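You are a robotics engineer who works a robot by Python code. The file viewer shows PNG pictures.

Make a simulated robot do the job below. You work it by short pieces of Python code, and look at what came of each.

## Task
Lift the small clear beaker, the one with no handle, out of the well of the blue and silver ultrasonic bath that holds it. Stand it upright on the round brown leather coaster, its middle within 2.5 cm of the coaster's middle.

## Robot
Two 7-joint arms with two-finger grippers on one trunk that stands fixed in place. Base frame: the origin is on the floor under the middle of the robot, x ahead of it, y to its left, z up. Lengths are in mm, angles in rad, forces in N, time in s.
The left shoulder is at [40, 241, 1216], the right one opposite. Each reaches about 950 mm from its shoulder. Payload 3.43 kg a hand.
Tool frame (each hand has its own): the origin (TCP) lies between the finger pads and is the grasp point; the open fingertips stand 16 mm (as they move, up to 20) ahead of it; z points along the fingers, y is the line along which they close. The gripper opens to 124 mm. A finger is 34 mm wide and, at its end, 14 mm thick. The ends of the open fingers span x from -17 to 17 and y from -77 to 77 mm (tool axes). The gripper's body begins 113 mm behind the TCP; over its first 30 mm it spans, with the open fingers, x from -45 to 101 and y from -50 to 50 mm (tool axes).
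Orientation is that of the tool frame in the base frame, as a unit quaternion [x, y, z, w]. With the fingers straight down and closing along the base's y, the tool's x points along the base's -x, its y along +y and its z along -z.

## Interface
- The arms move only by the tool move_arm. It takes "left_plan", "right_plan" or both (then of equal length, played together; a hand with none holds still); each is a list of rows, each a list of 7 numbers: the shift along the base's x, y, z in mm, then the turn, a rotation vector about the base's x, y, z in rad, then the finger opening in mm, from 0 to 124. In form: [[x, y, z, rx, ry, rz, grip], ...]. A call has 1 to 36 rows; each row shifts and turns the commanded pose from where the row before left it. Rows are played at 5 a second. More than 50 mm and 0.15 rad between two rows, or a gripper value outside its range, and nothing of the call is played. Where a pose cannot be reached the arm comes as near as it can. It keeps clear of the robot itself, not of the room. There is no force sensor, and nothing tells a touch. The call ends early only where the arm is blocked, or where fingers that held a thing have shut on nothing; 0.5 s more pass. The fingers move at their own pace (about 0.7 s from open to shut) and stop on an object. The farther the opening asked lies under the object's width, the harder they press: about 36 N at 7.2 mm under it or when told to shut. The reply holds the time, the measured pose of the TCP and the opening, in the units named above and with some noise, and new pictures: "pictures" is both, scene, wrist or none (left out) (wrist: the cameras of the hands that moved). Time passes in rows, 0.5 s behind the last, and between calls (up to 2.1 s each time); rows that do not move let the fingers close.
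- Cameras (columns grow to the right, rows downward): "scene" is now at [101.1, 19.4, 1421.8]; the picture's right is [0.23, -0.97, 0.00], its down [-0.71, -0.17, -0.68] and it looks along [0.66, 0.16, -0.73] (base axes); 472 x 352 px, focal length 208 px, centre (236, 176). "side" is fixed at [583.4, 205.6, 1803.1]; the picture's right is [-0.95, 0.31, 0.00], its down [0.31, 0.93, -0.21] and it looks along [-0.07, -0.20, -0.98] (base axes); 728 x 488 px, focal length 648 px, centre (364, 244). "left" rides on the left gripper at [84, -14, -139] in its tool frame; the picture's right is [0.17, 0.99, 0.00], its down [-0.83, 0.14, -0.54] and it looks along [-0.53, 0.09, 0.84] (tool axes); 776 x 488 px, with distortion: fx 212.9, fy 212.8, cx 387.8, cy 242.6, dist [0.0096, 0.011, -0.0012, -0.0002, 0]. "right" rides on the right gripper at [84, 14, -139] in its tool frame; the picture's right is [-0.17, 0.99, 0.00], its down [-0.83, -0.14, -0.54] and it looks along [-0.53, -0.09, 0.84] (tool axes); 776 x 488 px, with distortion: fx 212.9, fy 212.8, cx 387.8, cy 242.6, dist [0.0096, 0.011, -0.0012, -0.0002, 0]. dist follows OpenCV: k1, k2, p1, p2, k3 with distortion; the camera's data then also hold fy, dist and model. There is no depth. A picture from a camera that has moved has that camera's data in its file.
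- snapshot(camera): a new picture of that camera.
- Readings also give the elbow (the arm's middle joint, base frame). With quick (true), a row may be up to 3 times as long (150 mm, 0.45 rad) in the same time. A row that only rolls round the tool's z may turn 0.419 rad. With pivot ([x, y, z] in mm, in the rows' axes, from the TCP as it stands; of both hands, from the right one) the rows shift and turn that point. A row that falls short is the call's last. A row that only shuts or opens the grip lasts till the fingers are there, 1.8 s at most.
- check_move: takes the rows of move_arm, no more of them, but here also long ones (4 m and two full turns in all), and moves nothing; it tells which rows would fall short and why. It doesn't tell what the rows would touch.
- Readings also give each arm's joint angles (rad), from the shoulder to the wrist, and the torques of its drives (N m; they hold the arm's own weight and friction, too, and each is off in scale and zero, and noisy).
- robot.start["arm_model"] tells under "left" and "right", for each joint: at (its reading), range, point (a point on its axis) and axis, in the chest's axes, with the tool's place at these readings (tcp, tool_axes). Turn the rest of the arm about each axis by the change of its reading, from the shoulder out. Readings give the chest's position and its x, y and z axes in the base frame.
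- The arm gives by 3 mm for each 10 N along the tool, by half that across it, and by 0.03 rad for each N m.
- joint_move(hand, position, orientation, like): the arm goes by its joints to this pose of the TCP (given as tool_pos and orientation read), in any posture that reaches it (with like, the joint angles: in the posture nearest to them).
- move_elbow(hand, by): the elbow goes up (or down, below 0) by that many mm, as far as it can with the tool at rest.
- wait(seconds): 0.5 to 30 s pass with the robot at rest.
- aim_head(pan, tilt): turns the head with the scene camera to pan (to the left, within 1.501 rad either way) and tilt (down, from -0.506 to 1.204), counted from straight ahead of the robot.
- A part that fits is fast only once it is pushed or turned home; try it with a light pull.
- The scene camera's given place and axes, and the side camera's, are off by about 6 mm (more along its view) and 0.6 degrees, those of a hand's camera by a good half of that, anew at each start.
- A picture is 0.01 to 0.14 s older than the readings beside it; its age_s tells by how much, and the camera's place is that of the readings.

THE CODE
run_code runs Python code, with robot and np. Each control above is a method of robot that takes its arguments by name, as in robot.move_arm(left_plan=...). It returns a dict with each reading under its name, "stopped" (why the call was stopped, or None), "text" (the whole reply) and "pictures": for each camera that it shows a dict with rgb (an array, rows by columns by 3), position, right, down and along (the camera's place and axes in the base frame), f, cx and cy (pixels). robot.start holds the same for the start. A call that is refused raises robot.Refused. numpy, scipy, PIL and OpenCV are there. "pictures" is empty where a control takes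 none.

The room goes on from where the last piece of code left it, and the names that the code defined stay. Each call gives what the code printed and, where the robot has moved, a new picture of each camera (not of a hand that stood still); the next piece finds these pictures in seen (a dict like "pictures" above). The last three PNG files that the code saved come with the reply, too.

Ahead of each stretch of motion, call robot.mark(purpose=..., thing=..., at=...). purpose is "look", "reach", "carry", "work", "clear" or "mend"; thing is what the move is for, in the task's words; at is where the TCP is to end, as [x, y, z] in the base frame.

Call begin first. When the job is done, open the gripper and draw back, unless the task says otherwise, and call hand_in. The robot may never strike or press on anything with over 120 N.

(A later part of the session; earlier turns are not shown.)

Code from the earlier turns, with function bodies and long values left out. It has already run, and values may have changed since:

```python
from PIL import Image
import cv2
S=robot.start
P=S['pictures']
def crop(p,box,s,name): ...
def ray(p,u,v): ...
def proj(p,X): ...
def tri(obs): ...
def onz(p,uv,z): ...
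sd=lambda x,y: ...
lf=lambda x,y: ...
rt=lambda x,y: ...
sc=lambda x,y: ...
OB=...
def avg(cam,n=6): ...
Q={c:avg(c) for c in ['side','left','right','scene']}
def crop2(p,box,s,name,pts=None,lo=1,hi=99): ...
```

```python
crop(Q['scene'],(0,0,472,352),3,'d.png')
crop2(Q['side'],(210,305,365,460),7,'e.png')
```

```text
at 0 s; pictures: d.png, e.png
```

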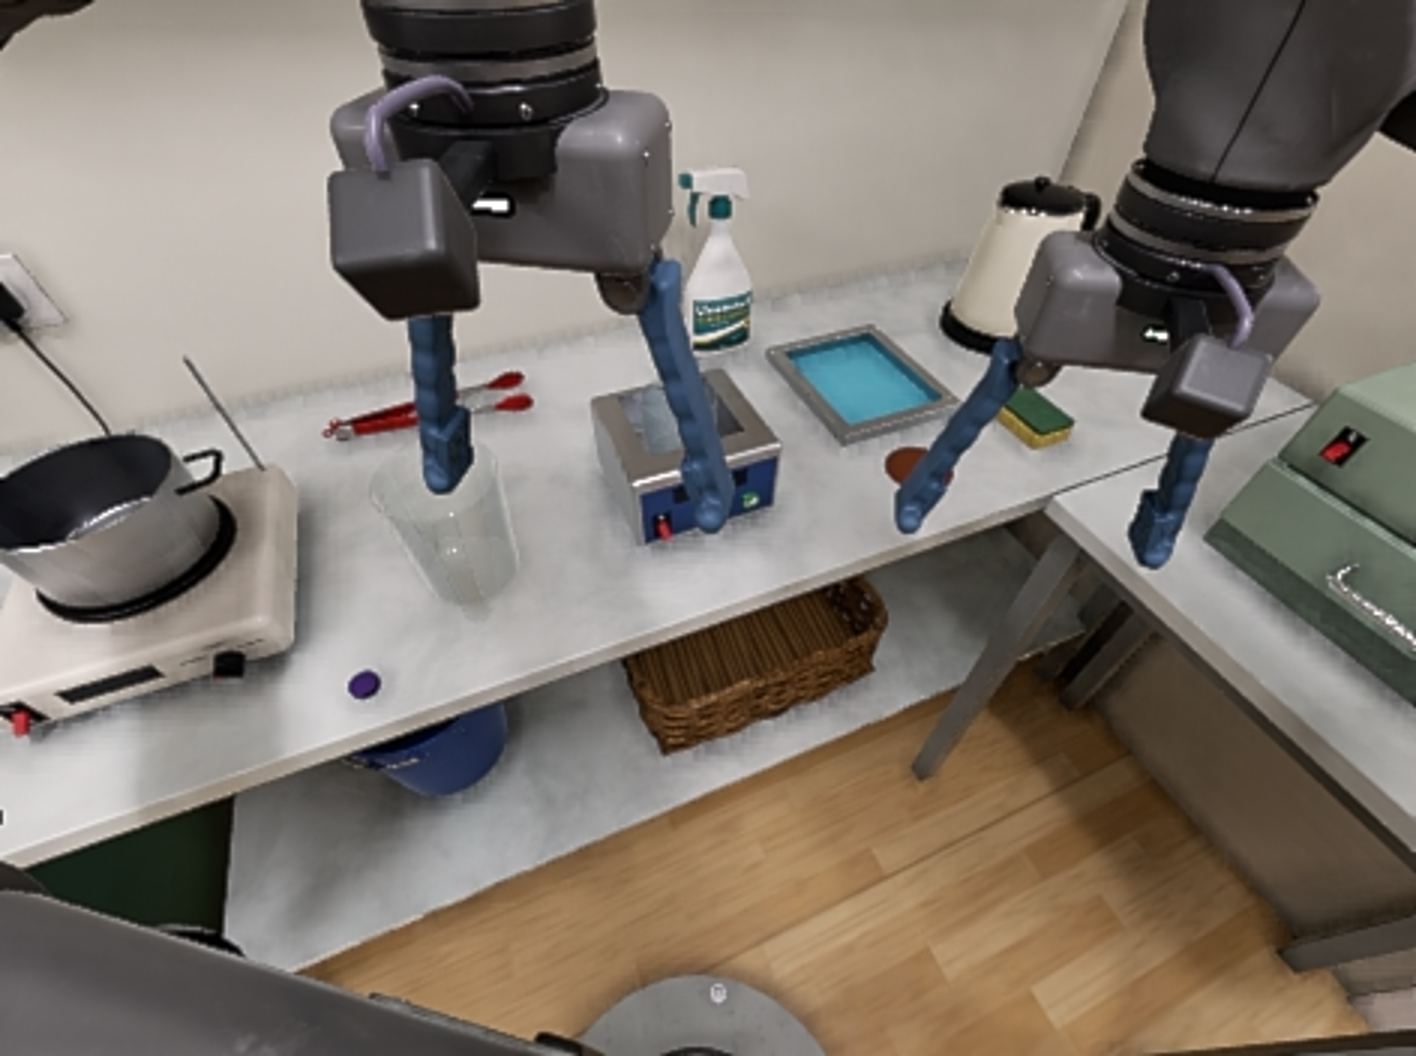

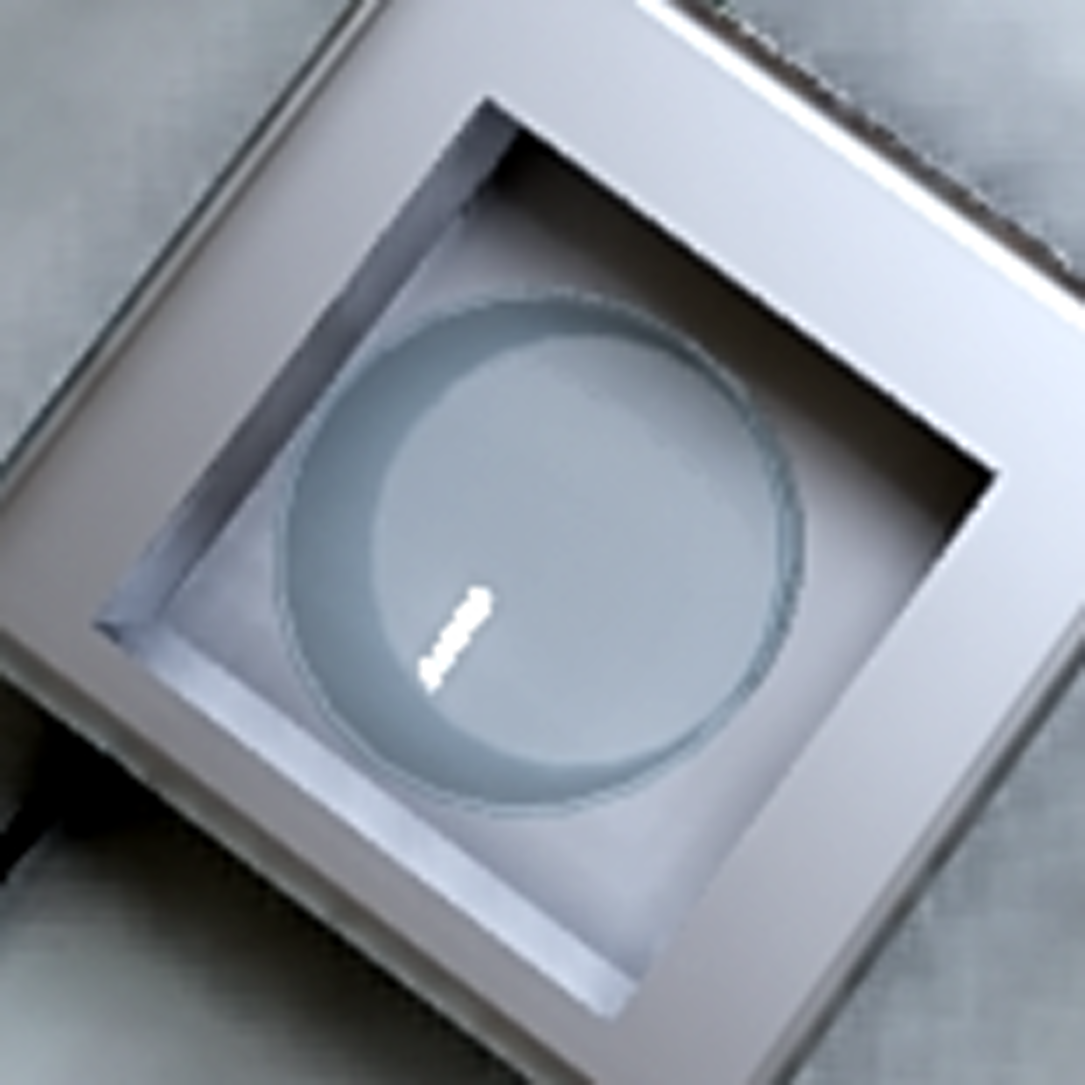

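```python
from scipy.optimize import least_squares
from scipy.spatial.transform import Rotation as Rot
def adj(p,d):
    q=dict(p);R=Rot.from_rotvec(d[3:]).as_matrix()
    q['position']=p['position']+d[:3]
    for k in ['right','down','along']: q[k]=R@p[k]
    return q
def C(x0,y0,s): return lambda x,y:np.array([x0+x/s,y0+y/s])
h=C(0,0,2);t3=C(0,0,3);s7=C(210,305,7);l14=C(345,280,14);r11=C(505,250,11);c15=C(195,115,15);r8=C(360,260,8);c6=C(170,90,6)
bolts=[('side',-1,h(937,380)),('side',0,h(920,550)),('side',1,h(1069,659)),('side',2,h(1231,589)),('side',-2,h(1093,315)),
('left',-1,h(654,130)),('left',0,h(740,208)),('left',1,h(832,159)),('left',2,h(856,6)),
('right',-1,h(722,122)),('right',0,h(825,165)),('right',1,h(918,63)),('scene',0,t3(718,992))]
LM={'cap':{'side':h(1184,920),'left':h(1018,362),'scene':t3(364,683)},
'tc':{'side':h(314,216),'left':h(443,554),'right':h(691,594),'scene':t3(1054,497)},
'tr1':{'side':h(351,554),'right':r8(655,343),'scene':c6(665,322)},
'tr2':{'side':h(141,397),'right':r8(238,585),'scene':c6(897,260)},
'sw':{'side':sd(783,302)[1],'left':lf(512,163)[1],'right':rt(385,192)[1],'scene':c6(310,520)},
'coaster':{'side':np.array([120+448/8,160+390/8]),'right':r8(347,287),'scene':c6(818,397)}}
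WELL=[('side',0,s7(487,96)),('side',1,s7(1000,472)),('side',2,s7(612,1022)),('side',3,s7(90,625)),
('left',0,l14(50,298)),('left',1,l14(635,105)),('left',2,l14(888,510)),('left',3,l14(345,675)),
('right',1,r11(685,80)),('right',2,r11(920,440)),('right',3,r11(305,722)),('right',0,r11(62,408)),
('scene',0,c15(800,428)),('scene',1,c15(320,555)),('scene',2,c15(162,260))]
RIM={'side':[s7(*a) for a in [(540,286),(680,325),(775,425),(806,540),(770,675),(670,778),(530,818),(390,780),(300,675),(274,560),(305,435),(400,330)]],
'left':[l14(*a) for a in [(225,510),(262,422),(350,367),(560,350),(660,398),(717,490),(700,570),(400,677),(310,638),(248,572)]],
'right':[r11(*a) for a in [(287,590),(328,503),(408,428),(600,347),(720,349),(812,388),(858,460),(840,525),(760,610),(640,672),(520,700),(380,697),(313,657)]]}
cams=['side','scene','left','right']
names=list(LM)
def wellpts(w):
    cx,cy,z,a,b,th=w;u=np.array([np.cos(th),np.sin(th),0]);v=np.array([-np.sin(th),np.cos(th),0]);c=np.array([cx,cy,z])
    return [c-a*u-b*v,c-a*u+b*v,c+a*u+b*v,c+a*u-b*v]
def res(x):
    cs={c:adj(Q[c],x[6*i:6*i+6]) for i,c in enumerate(cams)}
    r=[]
    for i,c in enumerate(cams):
        sp,sr=(4,0.007) if i<2 else (2.3,0.004)
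        r+=list(x[6*i:6*i+3]/sp)+list(x[6*i+3:6*i+6]/sr)
    R,hh,ph=x[24:27];w=x[27:33];rim=x[33:37];L=x[37:].reshape(-1,3)
    for c,k,uv in bolts: r+=list((proj(cs[c],[R*np.cos(ph+k*np.pi/3),R*np.sin(ph+k*np.pi/3),hh])[0]-uv)/0.5)
    W=wellpts(w)
    for c,k,uv in WELL: r+=list((proj(cs[c],W[k])[0]-uv)/0.5)
    for n,X in zip(names,L):
        for c,uv in LM[n].items(): r+=list((proj(cs[c],X)[0]-uv)/0.7)
    for c,us in RIM.items():
        for uv in us: r.append((np.linalg.norm(onz(cs[c],uv,rim[2])[:2]-rim[:2])-rim[3])/(0.8 if c=='side' else 1.8))
    return np.array(r)
x0=np.r_[np.zeros(24),250,20,0,671,182,972,57,57,0.6,671,180,994,47,np.concatenate([tri([(Q[c],uv) for c,uv in LM[n].items()])[0] for n in names])]
f=least_squares(res,x0,x_scale='jac',loss='soft_l1');x=f.x
np.set_printoptions(suppress=True,precision=3,linewidth=150)
sdv=np.sqrt(np.diag(np.linalg.inv(f.jac.T@f.jac)))
print(x[:24].reshape(4,6));print('bolt',x[24:27]);print('well',x[27:33],sdv[27:33]);print('rim',x[33:37],sdv[33:37]);print(dict(zip(names,x[37:].reshape(-1,3))));print(f.fun.round(1))
CS={c:adj(Q[c],x[6*i:6*i+6]) for i,c in enumerate(cams)}
X1=x.copy()
bot=[s7(*a) for a in [(372,545),(400,430),(480,360),(590,333),(690,365),(780,530),(750,665),(670,745),(570,766),(460,728),(395,645)]]
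for z in [880,900,910,920,930,940]:
    pp=np.array([onz(CS['side'],uv,z)[:2] for uv in bot])
    g=least_squares(lambda c:np.linalg.norm(pp-c[:2],axis=1)-c[2],[670,180,40]);print(z,g.x)
for z in [900,910,920,930,940]: print(z,proj(CS['side'],np.r_[wellpts(x[27:33])[3][:2],z]),s7(160,618))
```

```text
[[ 0.863  2.566 -1.339  0.006 -0.001  0.007]
 [ 0.5   -4.205 -3.572 -0.007  0.003 -0.003]
 [ 1.572 -0.196 -0.697 -0.001  0.002 -0.   ]
 [-1.324 -0.818  3.802 -0.001 -0.002  0.   ]]
bolt [246.065  40.292   0.086]
well [675.73  183.145 967.045  58.509  58.13    0.635] [3.493 2.003 3.361 0.487 0.467 0.004]
rim [674.629 183.223 993.071  45.702] [3.462 2.016 3.23  0.381]
{'cap': array([316.67 , 408.408, 862.708]), 'tc': array([ 763.549, -286.906,  854.132]), 'tr1': array([797.455, -13.115, 877.802]), 'tr2': array([ 915.92 , -174.532,  877.294]), 'sw': array([554.14 , 168.861, 894.546]), 'coaster': array([ 775.504, -118.754,  857.285])}
[ 0.2  0.6 -0.3  0.8 -0.2  1.   0.1 -1.1 -0.9 -1.1  0.4 -0.4  0.7 -0.1 -0.3 -0.2  0.5 -0.  -0.6 -0.4  1.7 -0.3 -0.4  0.1 -0.3 -0.5  0.2  0.3 -0.2
  0.1 -0.1 -0.3  0.2  0.2 -0.5  0.2  0.3 -0.3 -0.   0.4 -0.2 -0.2  0.4 -0.3  0.2  0.2 -0.4 -0.1  0.2 -0.1  0.2 -0.2  0.3  0.1 -0.2  0.1  0.7  0.5
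  0.4  0.2  0.2  0.4 -0.6  0.1  0.  -1.1 -0.1 -0.2  0.3  0.6 -0.6 -0.5 -5.5  2.4  0.1 -0.4  0.2 -0.3 -0.1 -0.   0.2  0.  -0.   0.4  0.2  0.4  0.
 -0.2  0.3 -0.3 -0.8  0.5 -1.6 -0.1  0.1  0.1  0.   0.9  0.3  1.4  0.1  0.3  0.1  0.4  1.6  0.4 -0.2  0.1 -0.6 -0.2  0.5 -0.2  0.1  0.2  0.  -0.
 -0.2 -0.  -0.4 -0.2 -0.5 -0.3  0.7  1.4  0.4 -0.4 -0.5  0.4  0.2  0.2 -0.2 -0.6 -0.4 -0.2 -0.1  0.9  0.2 -1.  -1.6  1.   0.1 -0.8  0.4 -0.2  0.1
  0.6 -0.5 -1.3 -0.6 -0.3  0.2  0.3  0.1  0.9  0.5]
880 [679.549 181.744  41.573]
900 [677.482 182.317  40.671]
910 [676.448 182.604  40.22 ]
920 [675.414 182.891  39.769]
930 [674.381 183.177  39.318]
940 [673.347 183.464  38.867]
900 [[233.69  393.466]] [232.857 393.286]
910 [[232.227 393.618]] [232.857 393.286]
920 [[230.731 393.773]] [232.857 393.286]
930 [[229.2   393.932]] [232.857 393.286]
940 [[227.633 394.094]] [232.857 393.286]
at 0 s; pictures: none, as the robot has not moved
```

```python
R0=Rot.from_matrix(np.diag([-1.,1,-1]))
def ori(psi,th): return Rot.from_euler('z',psi,degrees=True)*Rot.from_euler('y',-th,degrees=True)*R0
def longrows(p,R,wps):
    rows=[]
    for q,Rq,g in wps:
        rows.append(list(np.array(q,float)-p)+list((Rq*R.inv()).as_rotvec())+[g]);p=np.array(q,float);R=Rq
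    return rows
p0=np.array(S['right_tool_pos']);Rs=Rot.from_quat(S['right_orientation'])
for th in [15,20,25,30]:
    w=[([670,180,1060],ori(36,th),124),([675,183,993],ori(36,th),124),([675,183,1085],ori(36,th),124),([735,0,1085],ori(20,th),124),([775,-119,1000],ori(10,th),124),([775,-119,942],ori(10,th),124)]
    r=robot.check_move(right_plan=longrows(p0,Rs,w));print(th,r['text'])
```

```text
15 right hand would fall short: row 1, 2, 3, 4, 5, 6 (row 1: joint 7 at its end (1 is at the shoulder); short by 80.0 mm and 0.14 rad; another posture of the arm reaches the last pose)
20 right hand would fall short: row 1, 2, 3, 4, 5 (row 1: joint 7 at its end (1 is at the shoulder); short by 51.0 mm and 0.087 rad; another posture of the arm reaches the last pose)
25 right hand would fall short: row 1, 2, 3, 4 (row 1: joint 7 at its end (1 is at the shoulder); short by 9.0 mm and 0.017 rad; another posture of the arm reaches the last pose)
30 every row is in reach
at 0 s; pictures: scene, side
```

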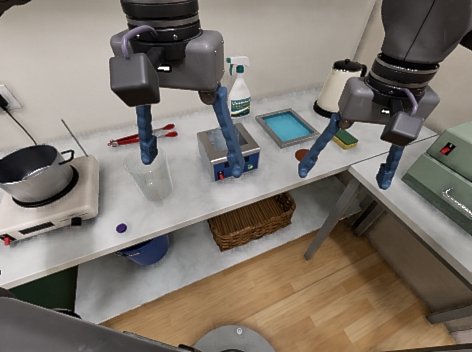

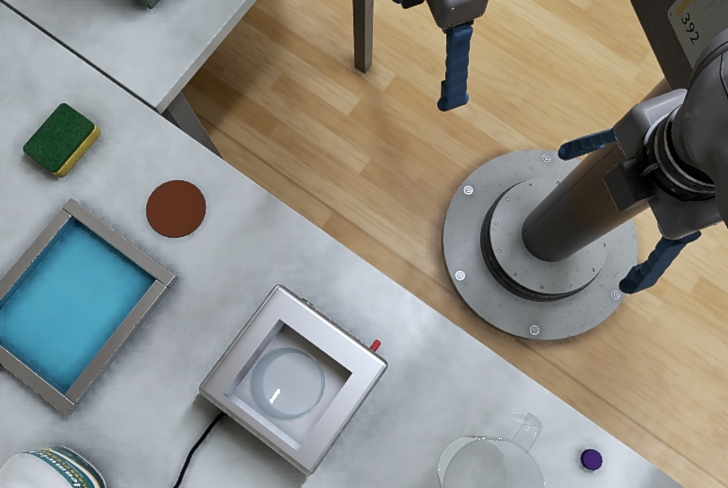

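```python
for psi in [20,28,36,45]:
  for th in [27,30,33]:
    w=[([670,180,1060],ori(psi,th),124),([680,186,993],ori(psi,th),124),([680,186,1095],ori(psi,th),124),([735,0,1085],ori(20,th),124),([780,-119,1000],ori(10,th),124),([780,-119,938],ori(10,th),124)]
    r=robot.check_move(right_plan=longrows(p0,Rs,w));print(psi,th,r['text'])
AM=S['arm_model']['right'];ch=np.array(S['chest position'])
def fk(q):
    R=np.eye(3);t=np.zeros(3);pts=[]
    for i in range(7):
        a=np.array(AM['axis'][i]);pt=np.array(AM['point'][i]);pts.append(R@pt+t+ch)
        Ri=Rot.from_rotvec(a*(q[i]-AM['at'][i])).as_matrix()
        t=t+R@(pt-Ri@pt);R=R@Ri
    return R@np.array(AM['tcp'])+t+ch,R@np.array(AM['tool_axes']).T,pts
rg=np.array(AM['range'])
def ik(p,Rr,q0):
    def r(q):
        a,B,_=fk(q);return np.r_[a-p,300*(Rot.from_matrix(B)*Rr.inv()).as_rotvec(),3*(q-q0)]
    g=least_squares(r,q0,bounds=(rg[:,0],rg[:,1]));return g.x,np.linalg.norm(g.fun[:6])
for th in [27,30,33]:
    q=np.array(AM['at']);dv=(ori(36,th)*Rs.inv()).as_rotvec()
    for s in np.linspace(0,1,15): q,e=ik(p0+s*(np.array([675,183,1080])-p0),Rot.from_rotvec(dv*s)*Rs,q)
    print(th,q,e,fk(q)[2][3],fk(q)[2][5])
```

```text
20 27 every row is in reach
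20 30 every row is in reach
20 33 every row is in reach
28 27 every row is in reach
28 30 every row is in reach
28 33 every row is in reach
36 27 right hand would fall short: row 3 (row 3: joint 7 at its end (1 is at the shoulder); short by 56.0 mm and 0.0 rad; another posture of the arm reaches the last pose)
36 30 every row is in reach
36 33 every row is in reach
45 27 right hand would fall short: row 1, 2, 3, 4 (row 1: joint 7 at its end (1 is at the shoulder); short by 50.0 mm and 0.122 rad; another posture of the arm reaches the last pose)
45 30 right hand would fall short: row 1, 2, 3, 4 (row 1: joint 7 at its end (1 is at the shoulder); short by 26.0 mm and 0.052 rad; another posture of the arm reaches the last pose)
45 33 right hand would fall short: row 3 (row 3: joint 7 at its end (1 is at the shoulder); short by 93.0 mm and 0.0 rad; another posture of the arm reaches the last pose)
27 [ 1.902 -0.168 -1.93   0.937 -1.599  1.188 -3.002] 4.9587624039773335 [ 380.918 -151.121 1320.692] [ 579.7    116.458 1296.208]
30 [ 1.745 -0.109 -1.63   0.987 -2.011  1.342 -3.002] 0.07418343612225144 [ 396.006 -170.335 1276.163] [ 575.819  110.954 1292.141]
33 [ 1.696 -0.07  -1.559  1.067 -2.14   1.342 -2.948] 0.013919601870587838 [ 400.756 -184.374 1261.122] [ 567.037  104.537 1285.464]
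at 0 s; pictures: scene, side
```

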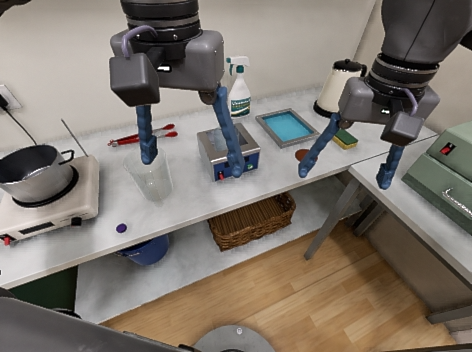

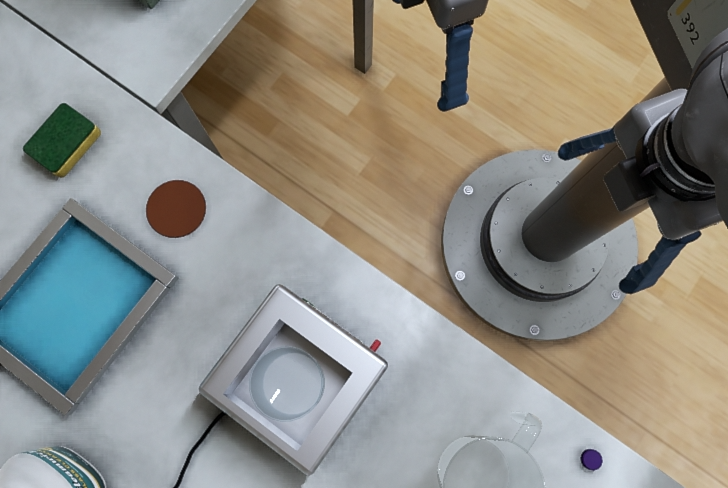

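```python
cur={'p':p0.copy(),'R':Rs}
def ease(n):
    s=np.arange(1,n+1)/n;return 0.5-0.5*np.cos(np.pi*s)
def rows_from(poses):
    return longrows(cur['p'],cur['R'],poses)
def line(p,R,g,n,p_from=None,R_from=None):
    a=cur['p'] if p_from is None else np.array(p_from,float);A=cur['R'] if R_from is None else R_from
    dv=(R*A.inv()).as_rotvec()
    return [(a+s*(np.array(p,float)-a),Rot.from_rotvec(dv*s)*A,g) for s in ease(n)]
def play(poses):
    rows=[[float(v) for v in r] for r in rows_from(poses)]
    c=robot.check_move(right_plan=rows)['text']
    if 'every row' not in c: print('NOT PLAYED',c);return
    r=robot.move_arm(right_plan=rows)
    cur['p'],cur['R']=np.array(poses[-1][0],float),poses[-1][1]
    print(r['stopped']);print(r['text']);return r
Rg=ori(22,30);zt=Rg.apply([0,0,1])
pre=np.array([675,183,993])-70*zt
robot.mark(purpose='reach',thing='small clear beaker',at=[675,183,993])
r=play(line(pre,Rg,124,14))
```

```text
None
time_s: 3.4
left_tool_pos: [314.1, 132.6, 1207.1]
left_orientation: [-0.022, 1.0, 0.0, 0.0]
left_width: 123.9
left_joint angles: [2.051, 0.696, -1.309, 2.187, -1.728, 2.239, -2.286]
left_joint torques: [12.97, -1.15, 6.35, -4.38, -0.01, -0.01, -0.01]
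left_elbow: [305.3, 454.2, 1362.9]
right_tool_pos: [643.1, 171.1, 1052.0]
right_orientation: [-0.185, 0.949, 0.047, 0.252]
right_width: 123.8
right_joint angles: [1.726, -0.077, -1.653, 1.194, -2.229, 1.45, -2.602]
right_joint torques: [22.63, 0.6, 8.64, -2.48, -0.22, -0.28, 0.04]
right_elbow: [399.0, -184.2, 1270.3]
right joints allow a turn about the tool's z of: [5.934, -0.524]
chest position: [0.5, 0.0, 1215.3]
chest axes: [[1.0, 0.0, 0.0], [0.0, 1.0, 0.0], [0.0, 0.0, 1.0]]
head pan, tilt: [0.236, 0.824]
at 3 s; pictures: scene, right, side
```

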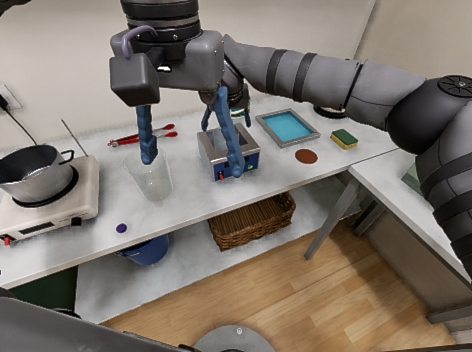

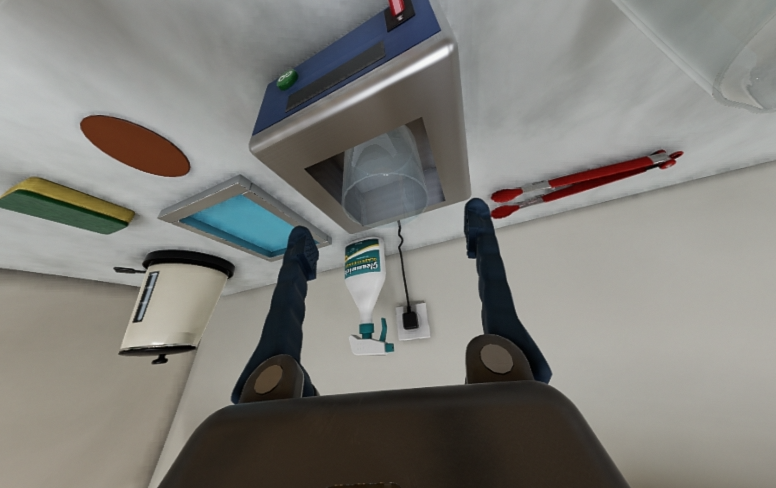

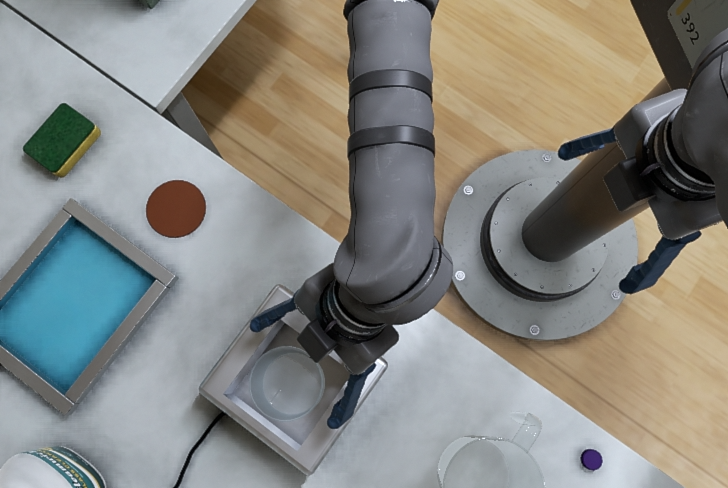

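```python
Q2={c:avg(c) for c in ['side','left','right','scene']}
st2=robot.snapshot(camera='right')
print(st2.keys(), st2.get('right_tool_pos'))
def circ(c,R,n=60):
    a=np.linspace(0,2*np.pi,n,endpoint=False);return np.c_[c[0]+R*np.cos(a),c[1]+R*np.sin(a),np.full(n,c[2])]
crop2(Q2['right'],(290,105,460,240),7,'a.png')
crop2(Q2['right'],(70,100,340,270),5,'b.png')
crop2(Q2['side'],(220,280,390,450),6,'c.png')
```

```text
dict_keys(['stopped', 'text', 'taken', 'pictures']) None
at 3 s; pictures: a.png, b.png, c.png
```

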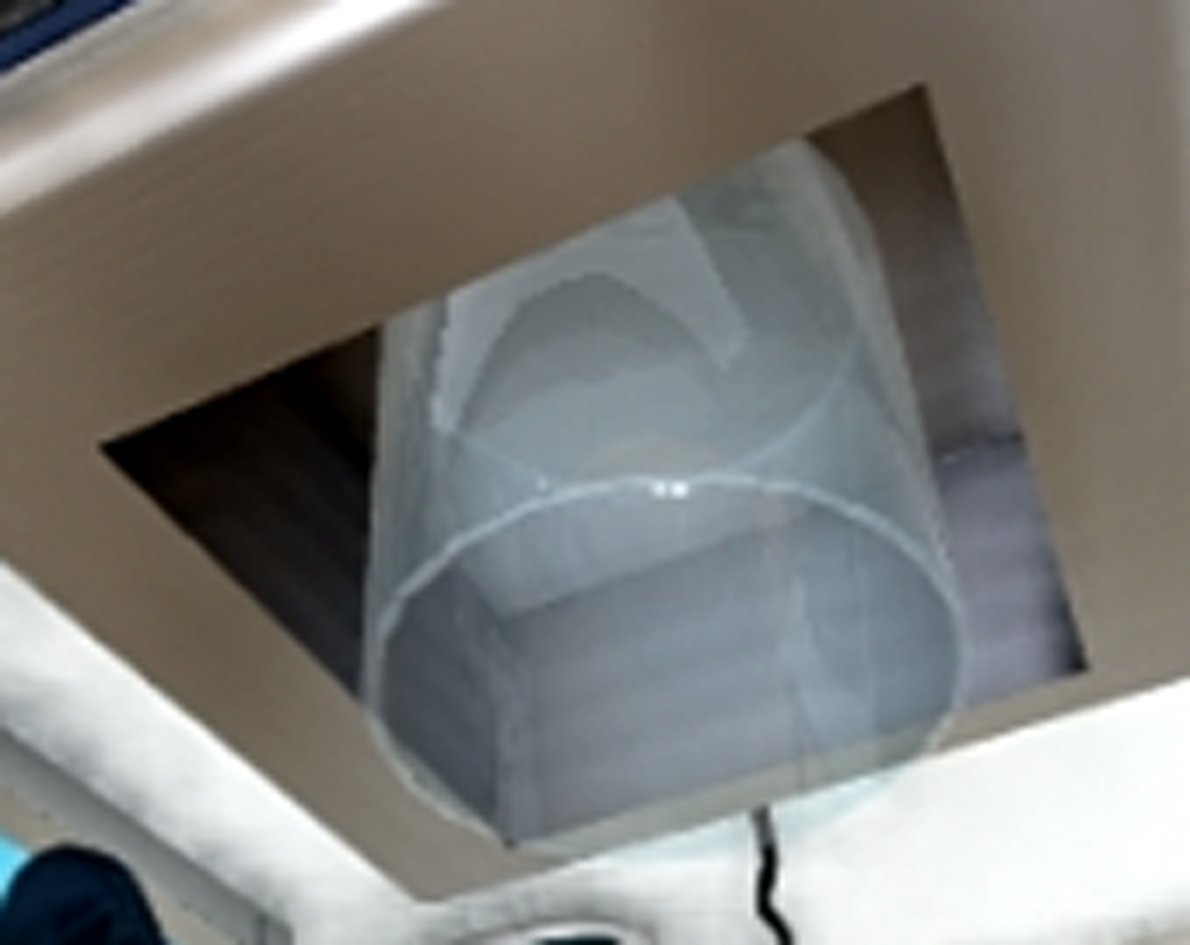

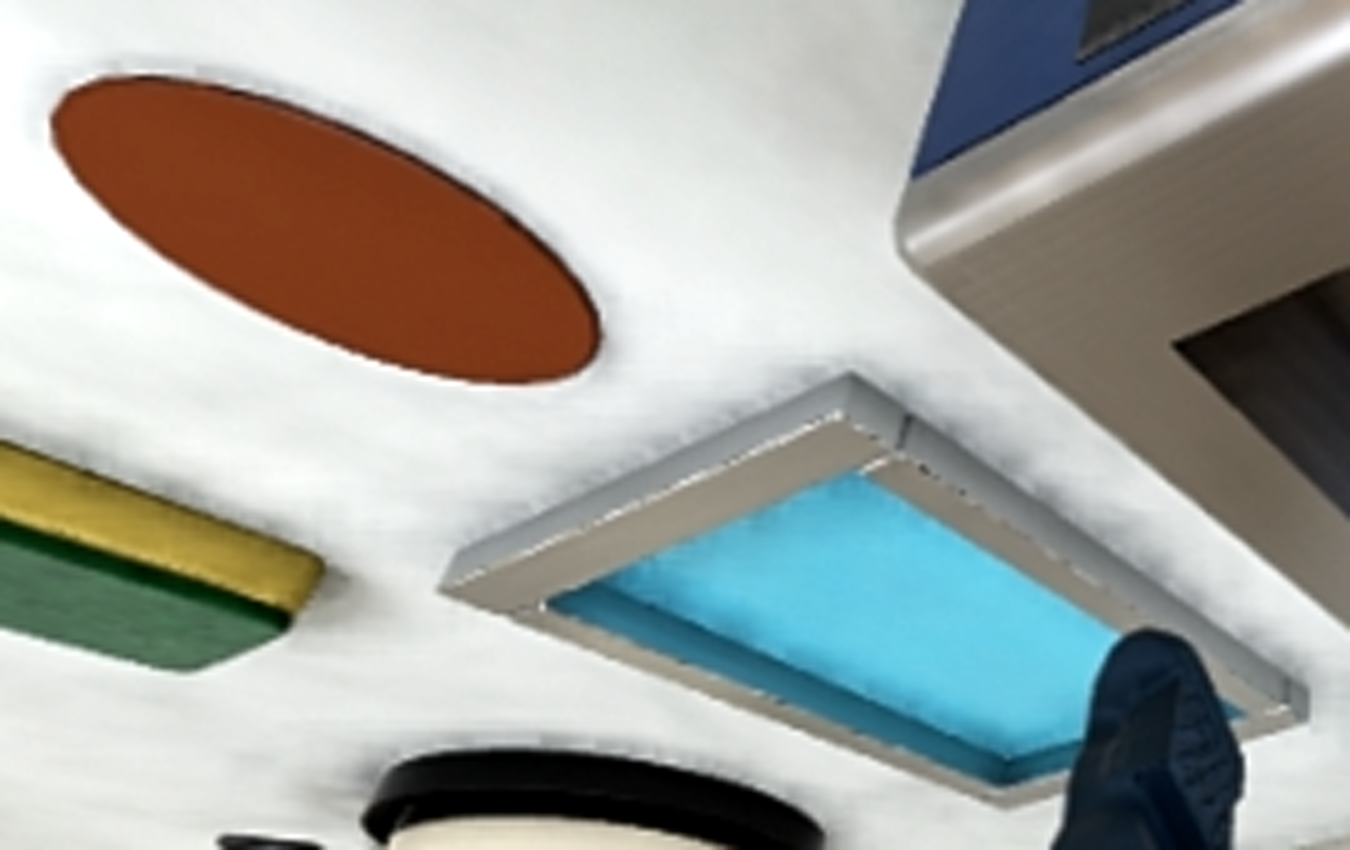

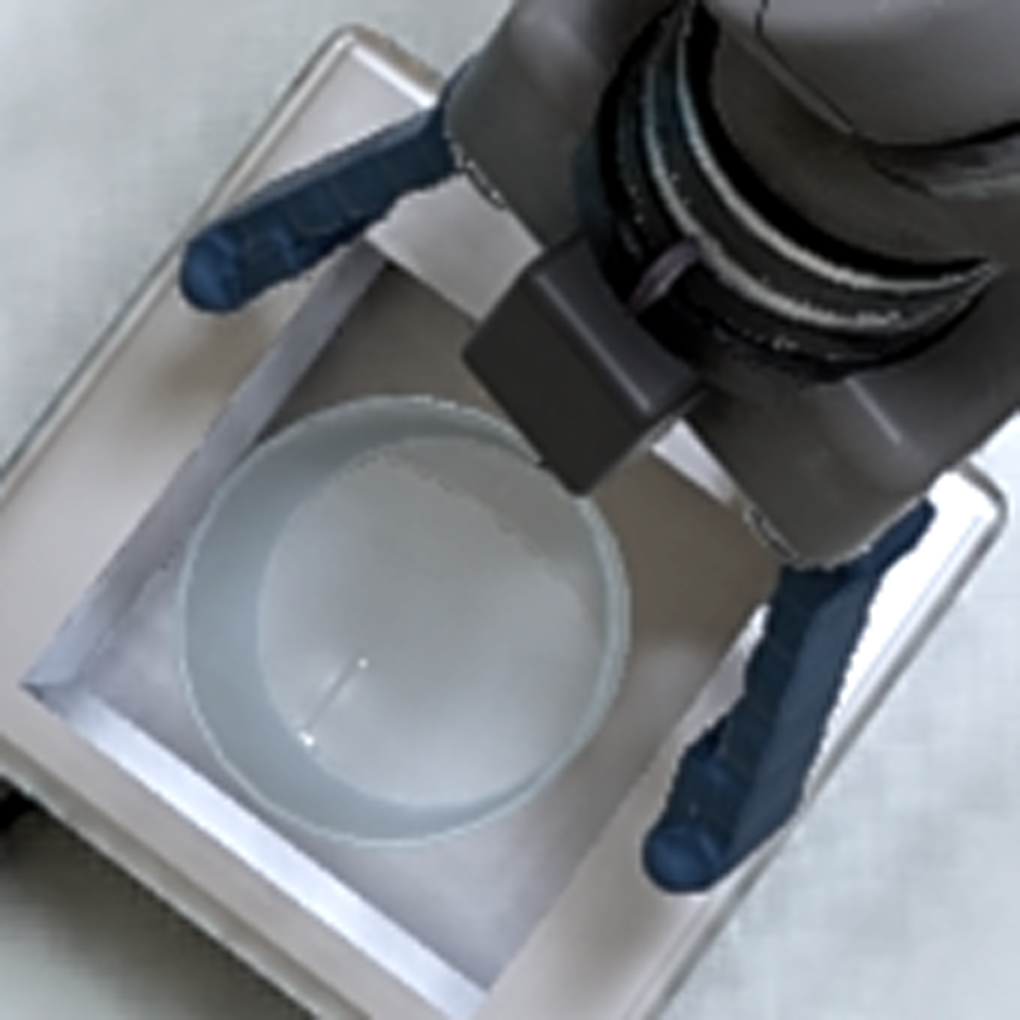

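```python
a7=C(290,105,7);b5=C(70,100,5)
WELL=[w for w in WELL if not(w[0]=='right' and w[1]==0)]
WELL+=[('r2',0,a7(98,445)),('r2',1,a7(922,83)),('r2',2,a7(1090,670)),('r2',3,a7(508,850))]
RIM['r2']=[a7(*a) for a in [(362,690),(385,605),(450,540),(560,490),(680,470),(790,480),(890,522),(950,585),(972,660),(945,735),(880,795),(790,840),(660,864),(480,840),(400,775)]]
LM['tr1']['r2']=b5(843,413);LM['tr2']['r2']=b5(438,590)
def coast(p,seed):
    a=p['rgb'].astype(float);m=((a[...,0]-a[...,2])/(a.sum(2)+1))
    big=cv2.resize(a[...,2],None,fx=4,fy=4,interpolation=cv2.INTER_CUBIC)
    u,v=seed;lo=a[v,u,2];hi=np.percentile(a[max(0,v-40):v+40,u-40:u+40,2],70)
    n,lab=cv2.connectedComponents((big<(lo+hi)/2).astype(np.uint8))
    c=max(cv2.findContours((lab==lab[4*v,4*u]).astype(np.uint8),cv2.RETR_EXTERNAL,cv2.CHAIN_APPROX_NONE)[0],key=len)[:,0]
    return (c[::len(c)//10]+0.5)/4
CO={'side':coast(Q['side'],(176,208)),'right':coast(Q['right'],(403,295)),'r2':coast(Q2['right'],(135,145)),'scene':coast(Q2['scene'],(306,156))}
print({k:(v.min(0),v.max(0)) for k,v in CO.items()})
def frame(p): return np.c_[p['right'],p['down'],p['along']]
def radj(p,x):
    M=frame(p)@frame(Q['right']).T;d=x[18:24];return adj(p,np.r_[M@d[:3],M@d[3:]])
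def getcs(x):
    cs={c:adj(Q[c],x[6*i:6*i+6]) for i,c in enumerate(cams)}
    cs['r2']=adj(radj(Q2['right'],x),x[-6:]);return cs
def res2(x):
    cs=getcs(x);r=[]
    for i,c in enumerate(cams):
        sp,sr=(4,0.007) if i<2 else (2.3,0.004)
        r+=list(x[6*i:6*i+3]/sp)+list(x[6*i+3:6*i+6]/sr)
    r+=list(x[-6:-3]/0.8)+list(x[-3:]/0.002)
    R,hh,ph=x[24:27];w=x[27:33];rim=x[33:37];L=x[37:-7].reshape(-1,3)
    for c,k,uv in bolts: r+=list((proj(cs[c],[R*np.cos(ph+k*np.pi/3),R*np.sin(ph+k*np.pi/3),hh])[0]-uv)/0.5)
    W=wellpts(w)
    for c,k,uv in WELL: r+=list((proj(cs[c],W[k])[0]-uv)/0.4)
    for n,X in zip(names,L):
        if n=='coaster':
            for c,us in CO.items():
                for uv in us: r.append((np.linalg.norm(onz(cs[c],uv,X[2])[:2]-X[:2])-x[-7])/{'side':1,'right':2,'r2':2,'scene':4}[c])
        else:
            for c,uv in LM[n].items(): r+=list((proj(cs[c],X)[0]-uv)/0.7)
    for c,us in RIM.items():
        for uv in us: r.append((np.linalg.norm(onz(cs[c],uv,rim[2])[:2]-rim[:2])-rim[3])/(0.8 if c in('side','r2') else 1.8))
    return np.array(r)
f=least_squares(res2,np.r_[X1,44,np.zeros(6)],x_scale='jac',loss='soft_l1');x=X2=f.x
sdv=np.sqrt(np.diag(np.linalg.inv(f.jac.T@f.jac)))
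print(x[:24].reshape(4,6),x[-7:]);print('well',x[27:33],sdv[27:33]);print('rim',x[33:37],sdv[33:37]);print(dict(zip(names,x[37:-7].reshape(-1,3))));print(np.abs(f.fun).max(),f.fun.std())
CS=getcs(x)
# inner bottom of the beaker, well floor
b2=[a7(*a) for a in [(460,440),(520,472),(760,458),(820,405),(855,330)]]
def rb(c): return [np.linalg.norm(onz(CS[k],uv,c[2])[:2]-c[:2])-c[3] for k,us in [('side',bot),('r2',b2)] for uv in us]
print('inner bottom',least_squares(rb,[675,183,910,40]).x)
print('floor corner',tri([(CS['side'],s7(160,618)),(CS['r2'],a7(505,615))]))
# finger tips as seen from the side camera
s6=C(220,280,6);pt=np.array(r['right_tool_pos']);Rt=Rot.from_quat(r['right_orientation'])
for sg in(-1,1):
    for xx in (-17,-9,9,17):
        X=pt+Rt.apply([xx,sg*69.5,9]);print(sg,xx,(proj(CS['side'],X)[0]-[220,280])*6,proj(CS['r2'],X)[0])
crop2(Q2['left'],(300,260,460,400),7,'a.png');crop2(Q2['right'],(270,180,520,310),5,'b.png');crop2(Q['left'],(0,180,250,300),5,'c.png')
```

```text
{'side': (array([146.875, 180.375]), array([204.875, 237.625])), 'right': (array([388.125, 284.625]), array([418.875, 306.875])), 'r2': (array([ 81.375, 115.125]), array([189.875, 176.875])), 'scene': (array([295.375, 149.125]), array([317.375, 163.625]))}
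[[-0.125  0.414 -4.936  0.005  0.     0.004]
 [ 0.739 -5.067 -3.171 -0.008  0.003 -0.004]
 [ 2.016 -1.125 -0.286 -0.001  0.003 -0.002]
 [-1.788  0.261  4.122 -0.002 -0.    -0.002]] [44.632 -0.139  0.726 -0.154  0.001  0.     0.002]
well [672.687 180.565 969.422  58.046  57.911   0.634] [2.305 1.589 2.547 0.391 0.36  0.003]
rim [671.856 180.491 995.206  45.115] [2.282 1.604 2.445 0.313]
{'cap': array([316.43 , 405.222, 865.705]), 'tc': array([ 758.426, -286.039,  857.804]), 'tr1': array([793.03 , -14.959, 879.11 ]), 'tr2': array([ 910.485, -175.507,  878.81 ]), 'sw': array([551.781, 166.693, 897.76 ]), 'coaster': array([ 770.483, -118.964,  861.845])}
2.1066836655811016 0.5536872264018105
inner bottom [673.35  180.137 911.381  40.014]
floor corner (array([753.2, 168.4, 909.2]), [[0.2, 0.2], [-0.3, 0.0]])
-1 -17 [188.373 305.715] [314.589 260.92 ]
-1 -9 [220.411 283.731] [311.375 253.755]
-1 9 [291.007 235.29 ] [303.56  236.361]
-1 17 [321.738 214.204] [299.799 228.004]
1 -17 [652.022 885.135] [473.192 238.577]
1 -9 [681.917 858.655] [473.645 230.351]
1 9 [747.751 800.342] [474.764 210.271]
1 17 [776.392 774.974] [475.312 200.565]
at 3 s; pictures: a.png, b.png, c.png
```

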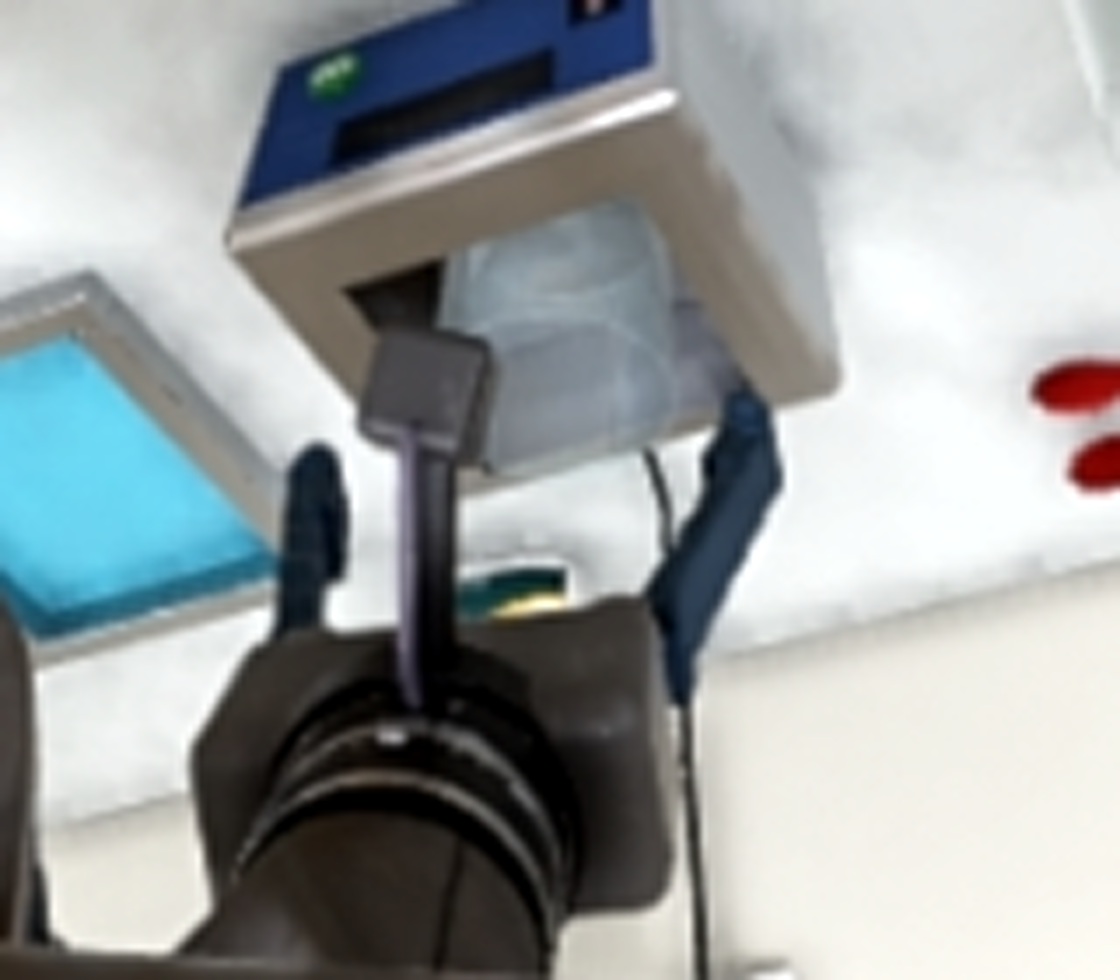

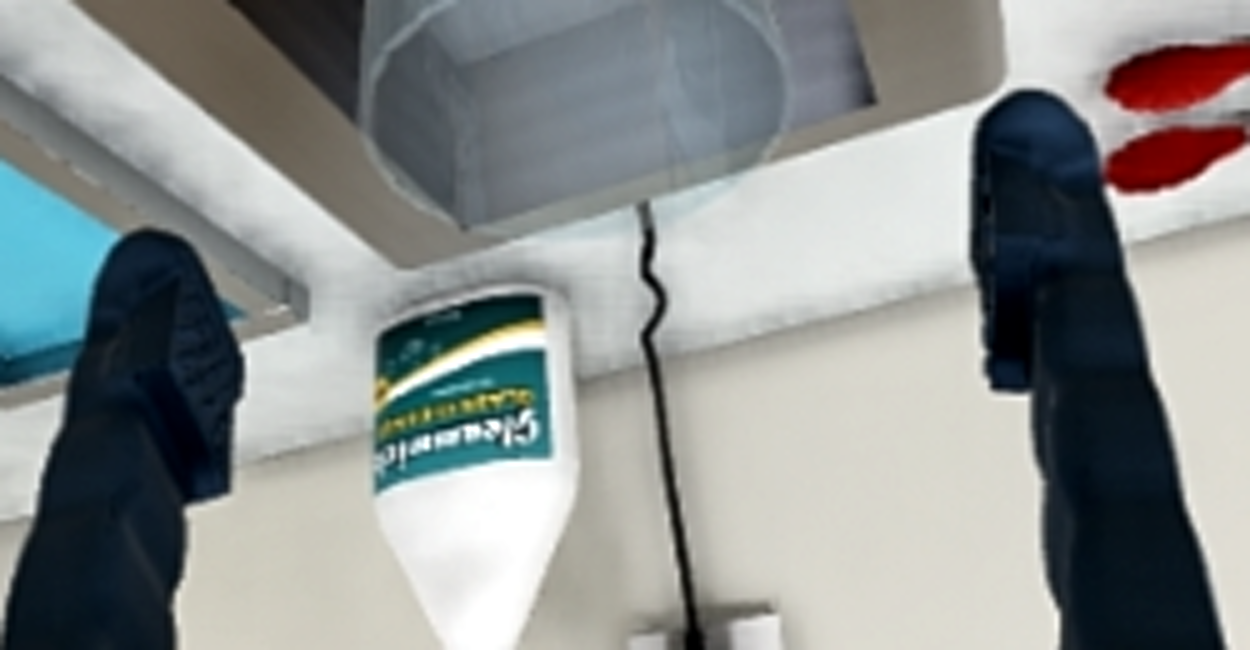

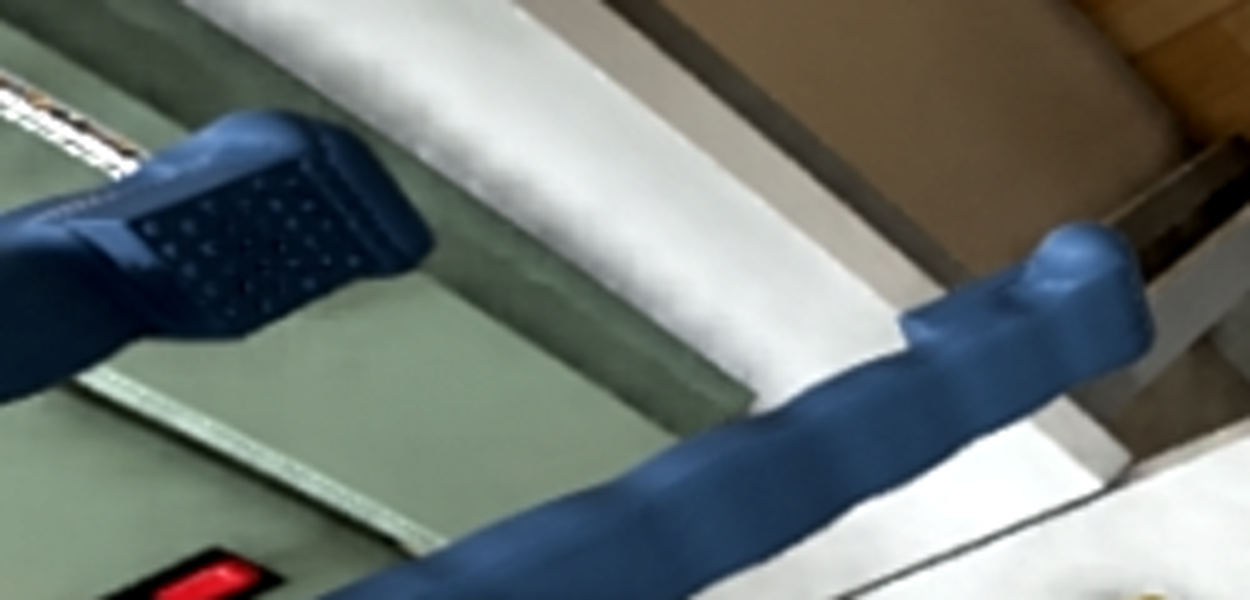

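```python
f5=C(270,180,5);l7=C(300,260,7);l5=C(0,180,5)
def res3(y):
    x=y[:-3];a,b,c=y[-3:];cs=getcs(x);e=[(a-9.5)/1,(b-69.7)/0.6,(c-8.5)/1]
    for cam,sx,sy,uv in [('side',-1,-1,s6(215,277)),('side',-1,1,s6(683,853))]:
        e+=list((proj(cs[cam],pt+Rt.apply([sx*a,sy*b,c]))[0]-uv)/0.7)
    for cam,sx,sy,uv in [('right',1,-1,f5(150,282)),('right',1,1,f5(1034,143)),('left',1,1,l5(1080,268))]:
        e+=list((proj(cs[cam],p0+Rs.apply([sx*a,sy*b,c]))[0]-uv)/1.0)
    return np.r_[res2(x),e]
f=least_squares(res3,np.r_[X2,9.5,69.7,8.5],x_scale='jac',loss='soft_l1');x=X3=f.x[:-3]
sdv=np.sqrt(np.diag(np.linalg.inv(f.jac.T@f.jac)))
print(x[:24].reshape(4,6),f.x[-10:]);print('well',x[27:33],sdv[27:33]);print('rim',x[33:37],sdv[33:37]);print(dict(zip(names,x[37:-7].reshape(-1,3))));print(f.fun[-17:])
CS=getcs(x)
print('inner bottom',least_squares(rb,[675,183,910,40]).x)
print('floor corner',tri([(CS['side'],s7(160,618)),(CS['r2'],a7(505,615))]))
```

```text
[[-0.054  2.009 -5.824  0.005  0.     0.004]
 [ 0.768 -4.145 -4.021 -0.008  0.003 -0.003]
 [ 2.419  0.008 -1.425 -0.002  0.004 -0.002]
 [-1.907  1.013  3.181 -0.002 -0.001 -0.002]] [44.666 -0.149  0.849 -0.348  0.001  0.     0.002  9.546 69.661  8.163]
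well [672.916 181.574 968.224  58.078  57.953   0.634] [1.001 0.638 1.673 0.289 0.268 0.003]
rim [672.081 181.52  994.035  45.144] [1.01  0.652 1.623 0.24 ]
{'cap': array([316.518, 406.126, 864.333]), 'tc': array([ 758.896, -285.311,  856.722]), 'tr1': array([793.403, -14.086, 877.953]), 'tr2': array([ 910.976, -174.71 ,  877.736]), 'sw': array([551.973, 167.619, 896.498]), 'coaster': array([ 770.883, -118.179,  860.701])}
[-0.066  0.052  1.858 -0.818  0.046 -0.066 -0.337  0.62  -0.053 -0.496  0.298 -0.114 -0.596  0.128  0.614  0.477 -0.02 ]
inner bottom [673.586 181.115 910.193  40.031]
floor corner (array([753.4, 169.4, 908. ]), [[0.2, 0.2], [-0.3, 0.0]])
at 3 s; pictures: none, as the robot has not moved
```

```python
cur['p']=np.array(r['right_tool_pos'])
robot.mark(purpose='reach',thing='small clear beaker',at=[675,182.6,993.5])
r=play(line([675,182.6,993.5],Rg,110,6))
crop(r['pictures']['right'],(230,130,560,370),4,'a.png');crop(r['pictures']['side'],(220,280,390,450),6,'b.png')
crop2(avg('left',3),(320,260,440,360),8,'c.png')
```

```text
None
time_s: 5.1
left_tool_pos: [314.0, 132.7, 1207.2]
left_orientation: [-0.022, 1.0, 0.0, 0.0]
left_width: 123.9
left_joint angles: [2.051, 0.696, -1.309, 2.187, -1.728, 2.239, -2.286]
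left_joint torques: [13.1, -1.28, 6.57, -4.81, 0.02, -0.05, 0.02]
left_elbow: [305.3, 454.2, 1362.9]
right_tool_pos: [675.5, 182.1, 994.1]
right_orientation: [-0.186, 0.948, 0.048, 0.254]
right_width: 109.8
right_joint angles: [1.606, -0.154, -1.662, 1.002, -2.264, 1.353, -2.662]
right_joint torques: [22.99, -0.27, 7.29, -1.49, -0.29, -0.35, 0.07]
right_elbow: [395.0, -154.2, 1226.4]
right joints allow a turn about the tool's z of: [5.934, -0.349]
chest position: [0.5, 0.0, 1215.3]
chest axes: [[1.0, 0.0, 0.0], [0.0, 1.0, 0.0], [0.0, 0.0, 1.0]]
head pan, tilt: [0.236, 0.824]
Traceback (most recent call last):
  File "code14", line 5, in <module>
    crop(r['pictures']['right'],(230,130,560,370),4,'a.png');crop(r['pictures']['side'],(220,280,390,450),6,'b.png')
         ~~~~~~~~~~~~~^^^^^^^^^
KeyError: 'right'
at 5 s; pictures: scene, right, side
```

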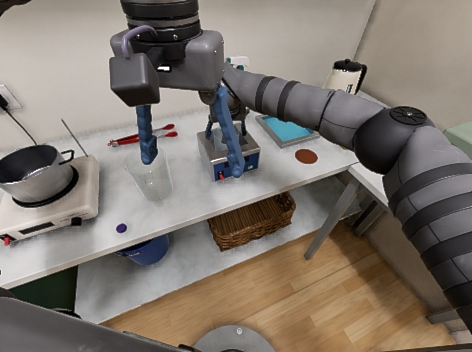

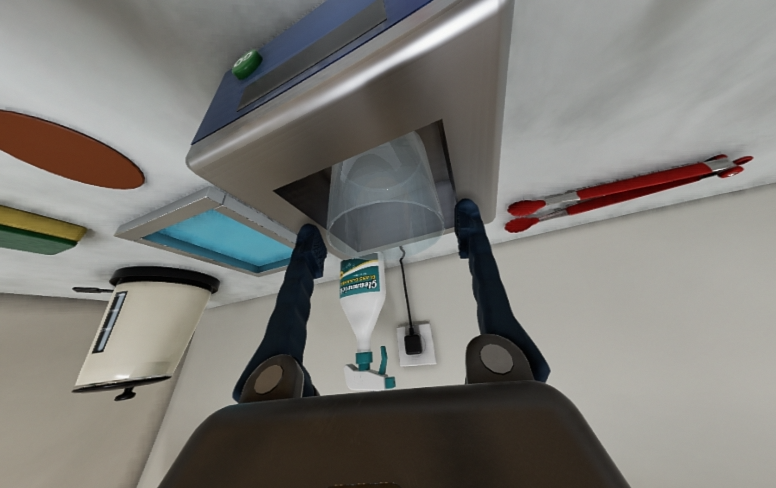

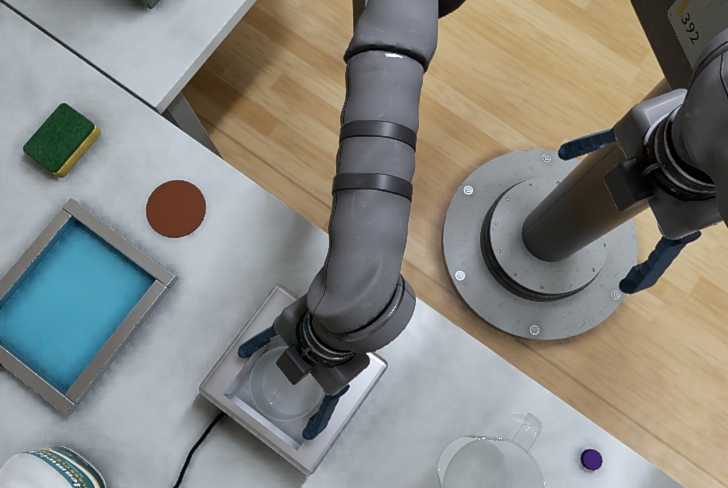

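```python
Q3={c:avg(c,4) for c in ['side','right','left']}
c3=radj(Q3['right'],X3)
pts=np.r_[proj(c3,circ(X3[33:36],X3[36])),proj(c3,np.array(wellpts(X3[27:33])))]
crop2(Q3['right'],(260,110,510,290),5,'a.png',pts);crop2(Q3['side'],(220,290,380,450),6,'b.png');crop2(Q3['left'],(320,260,440,360),8,'c.png')
```

```text
at 5 s; pictures: a.png, b.png, c.png
```

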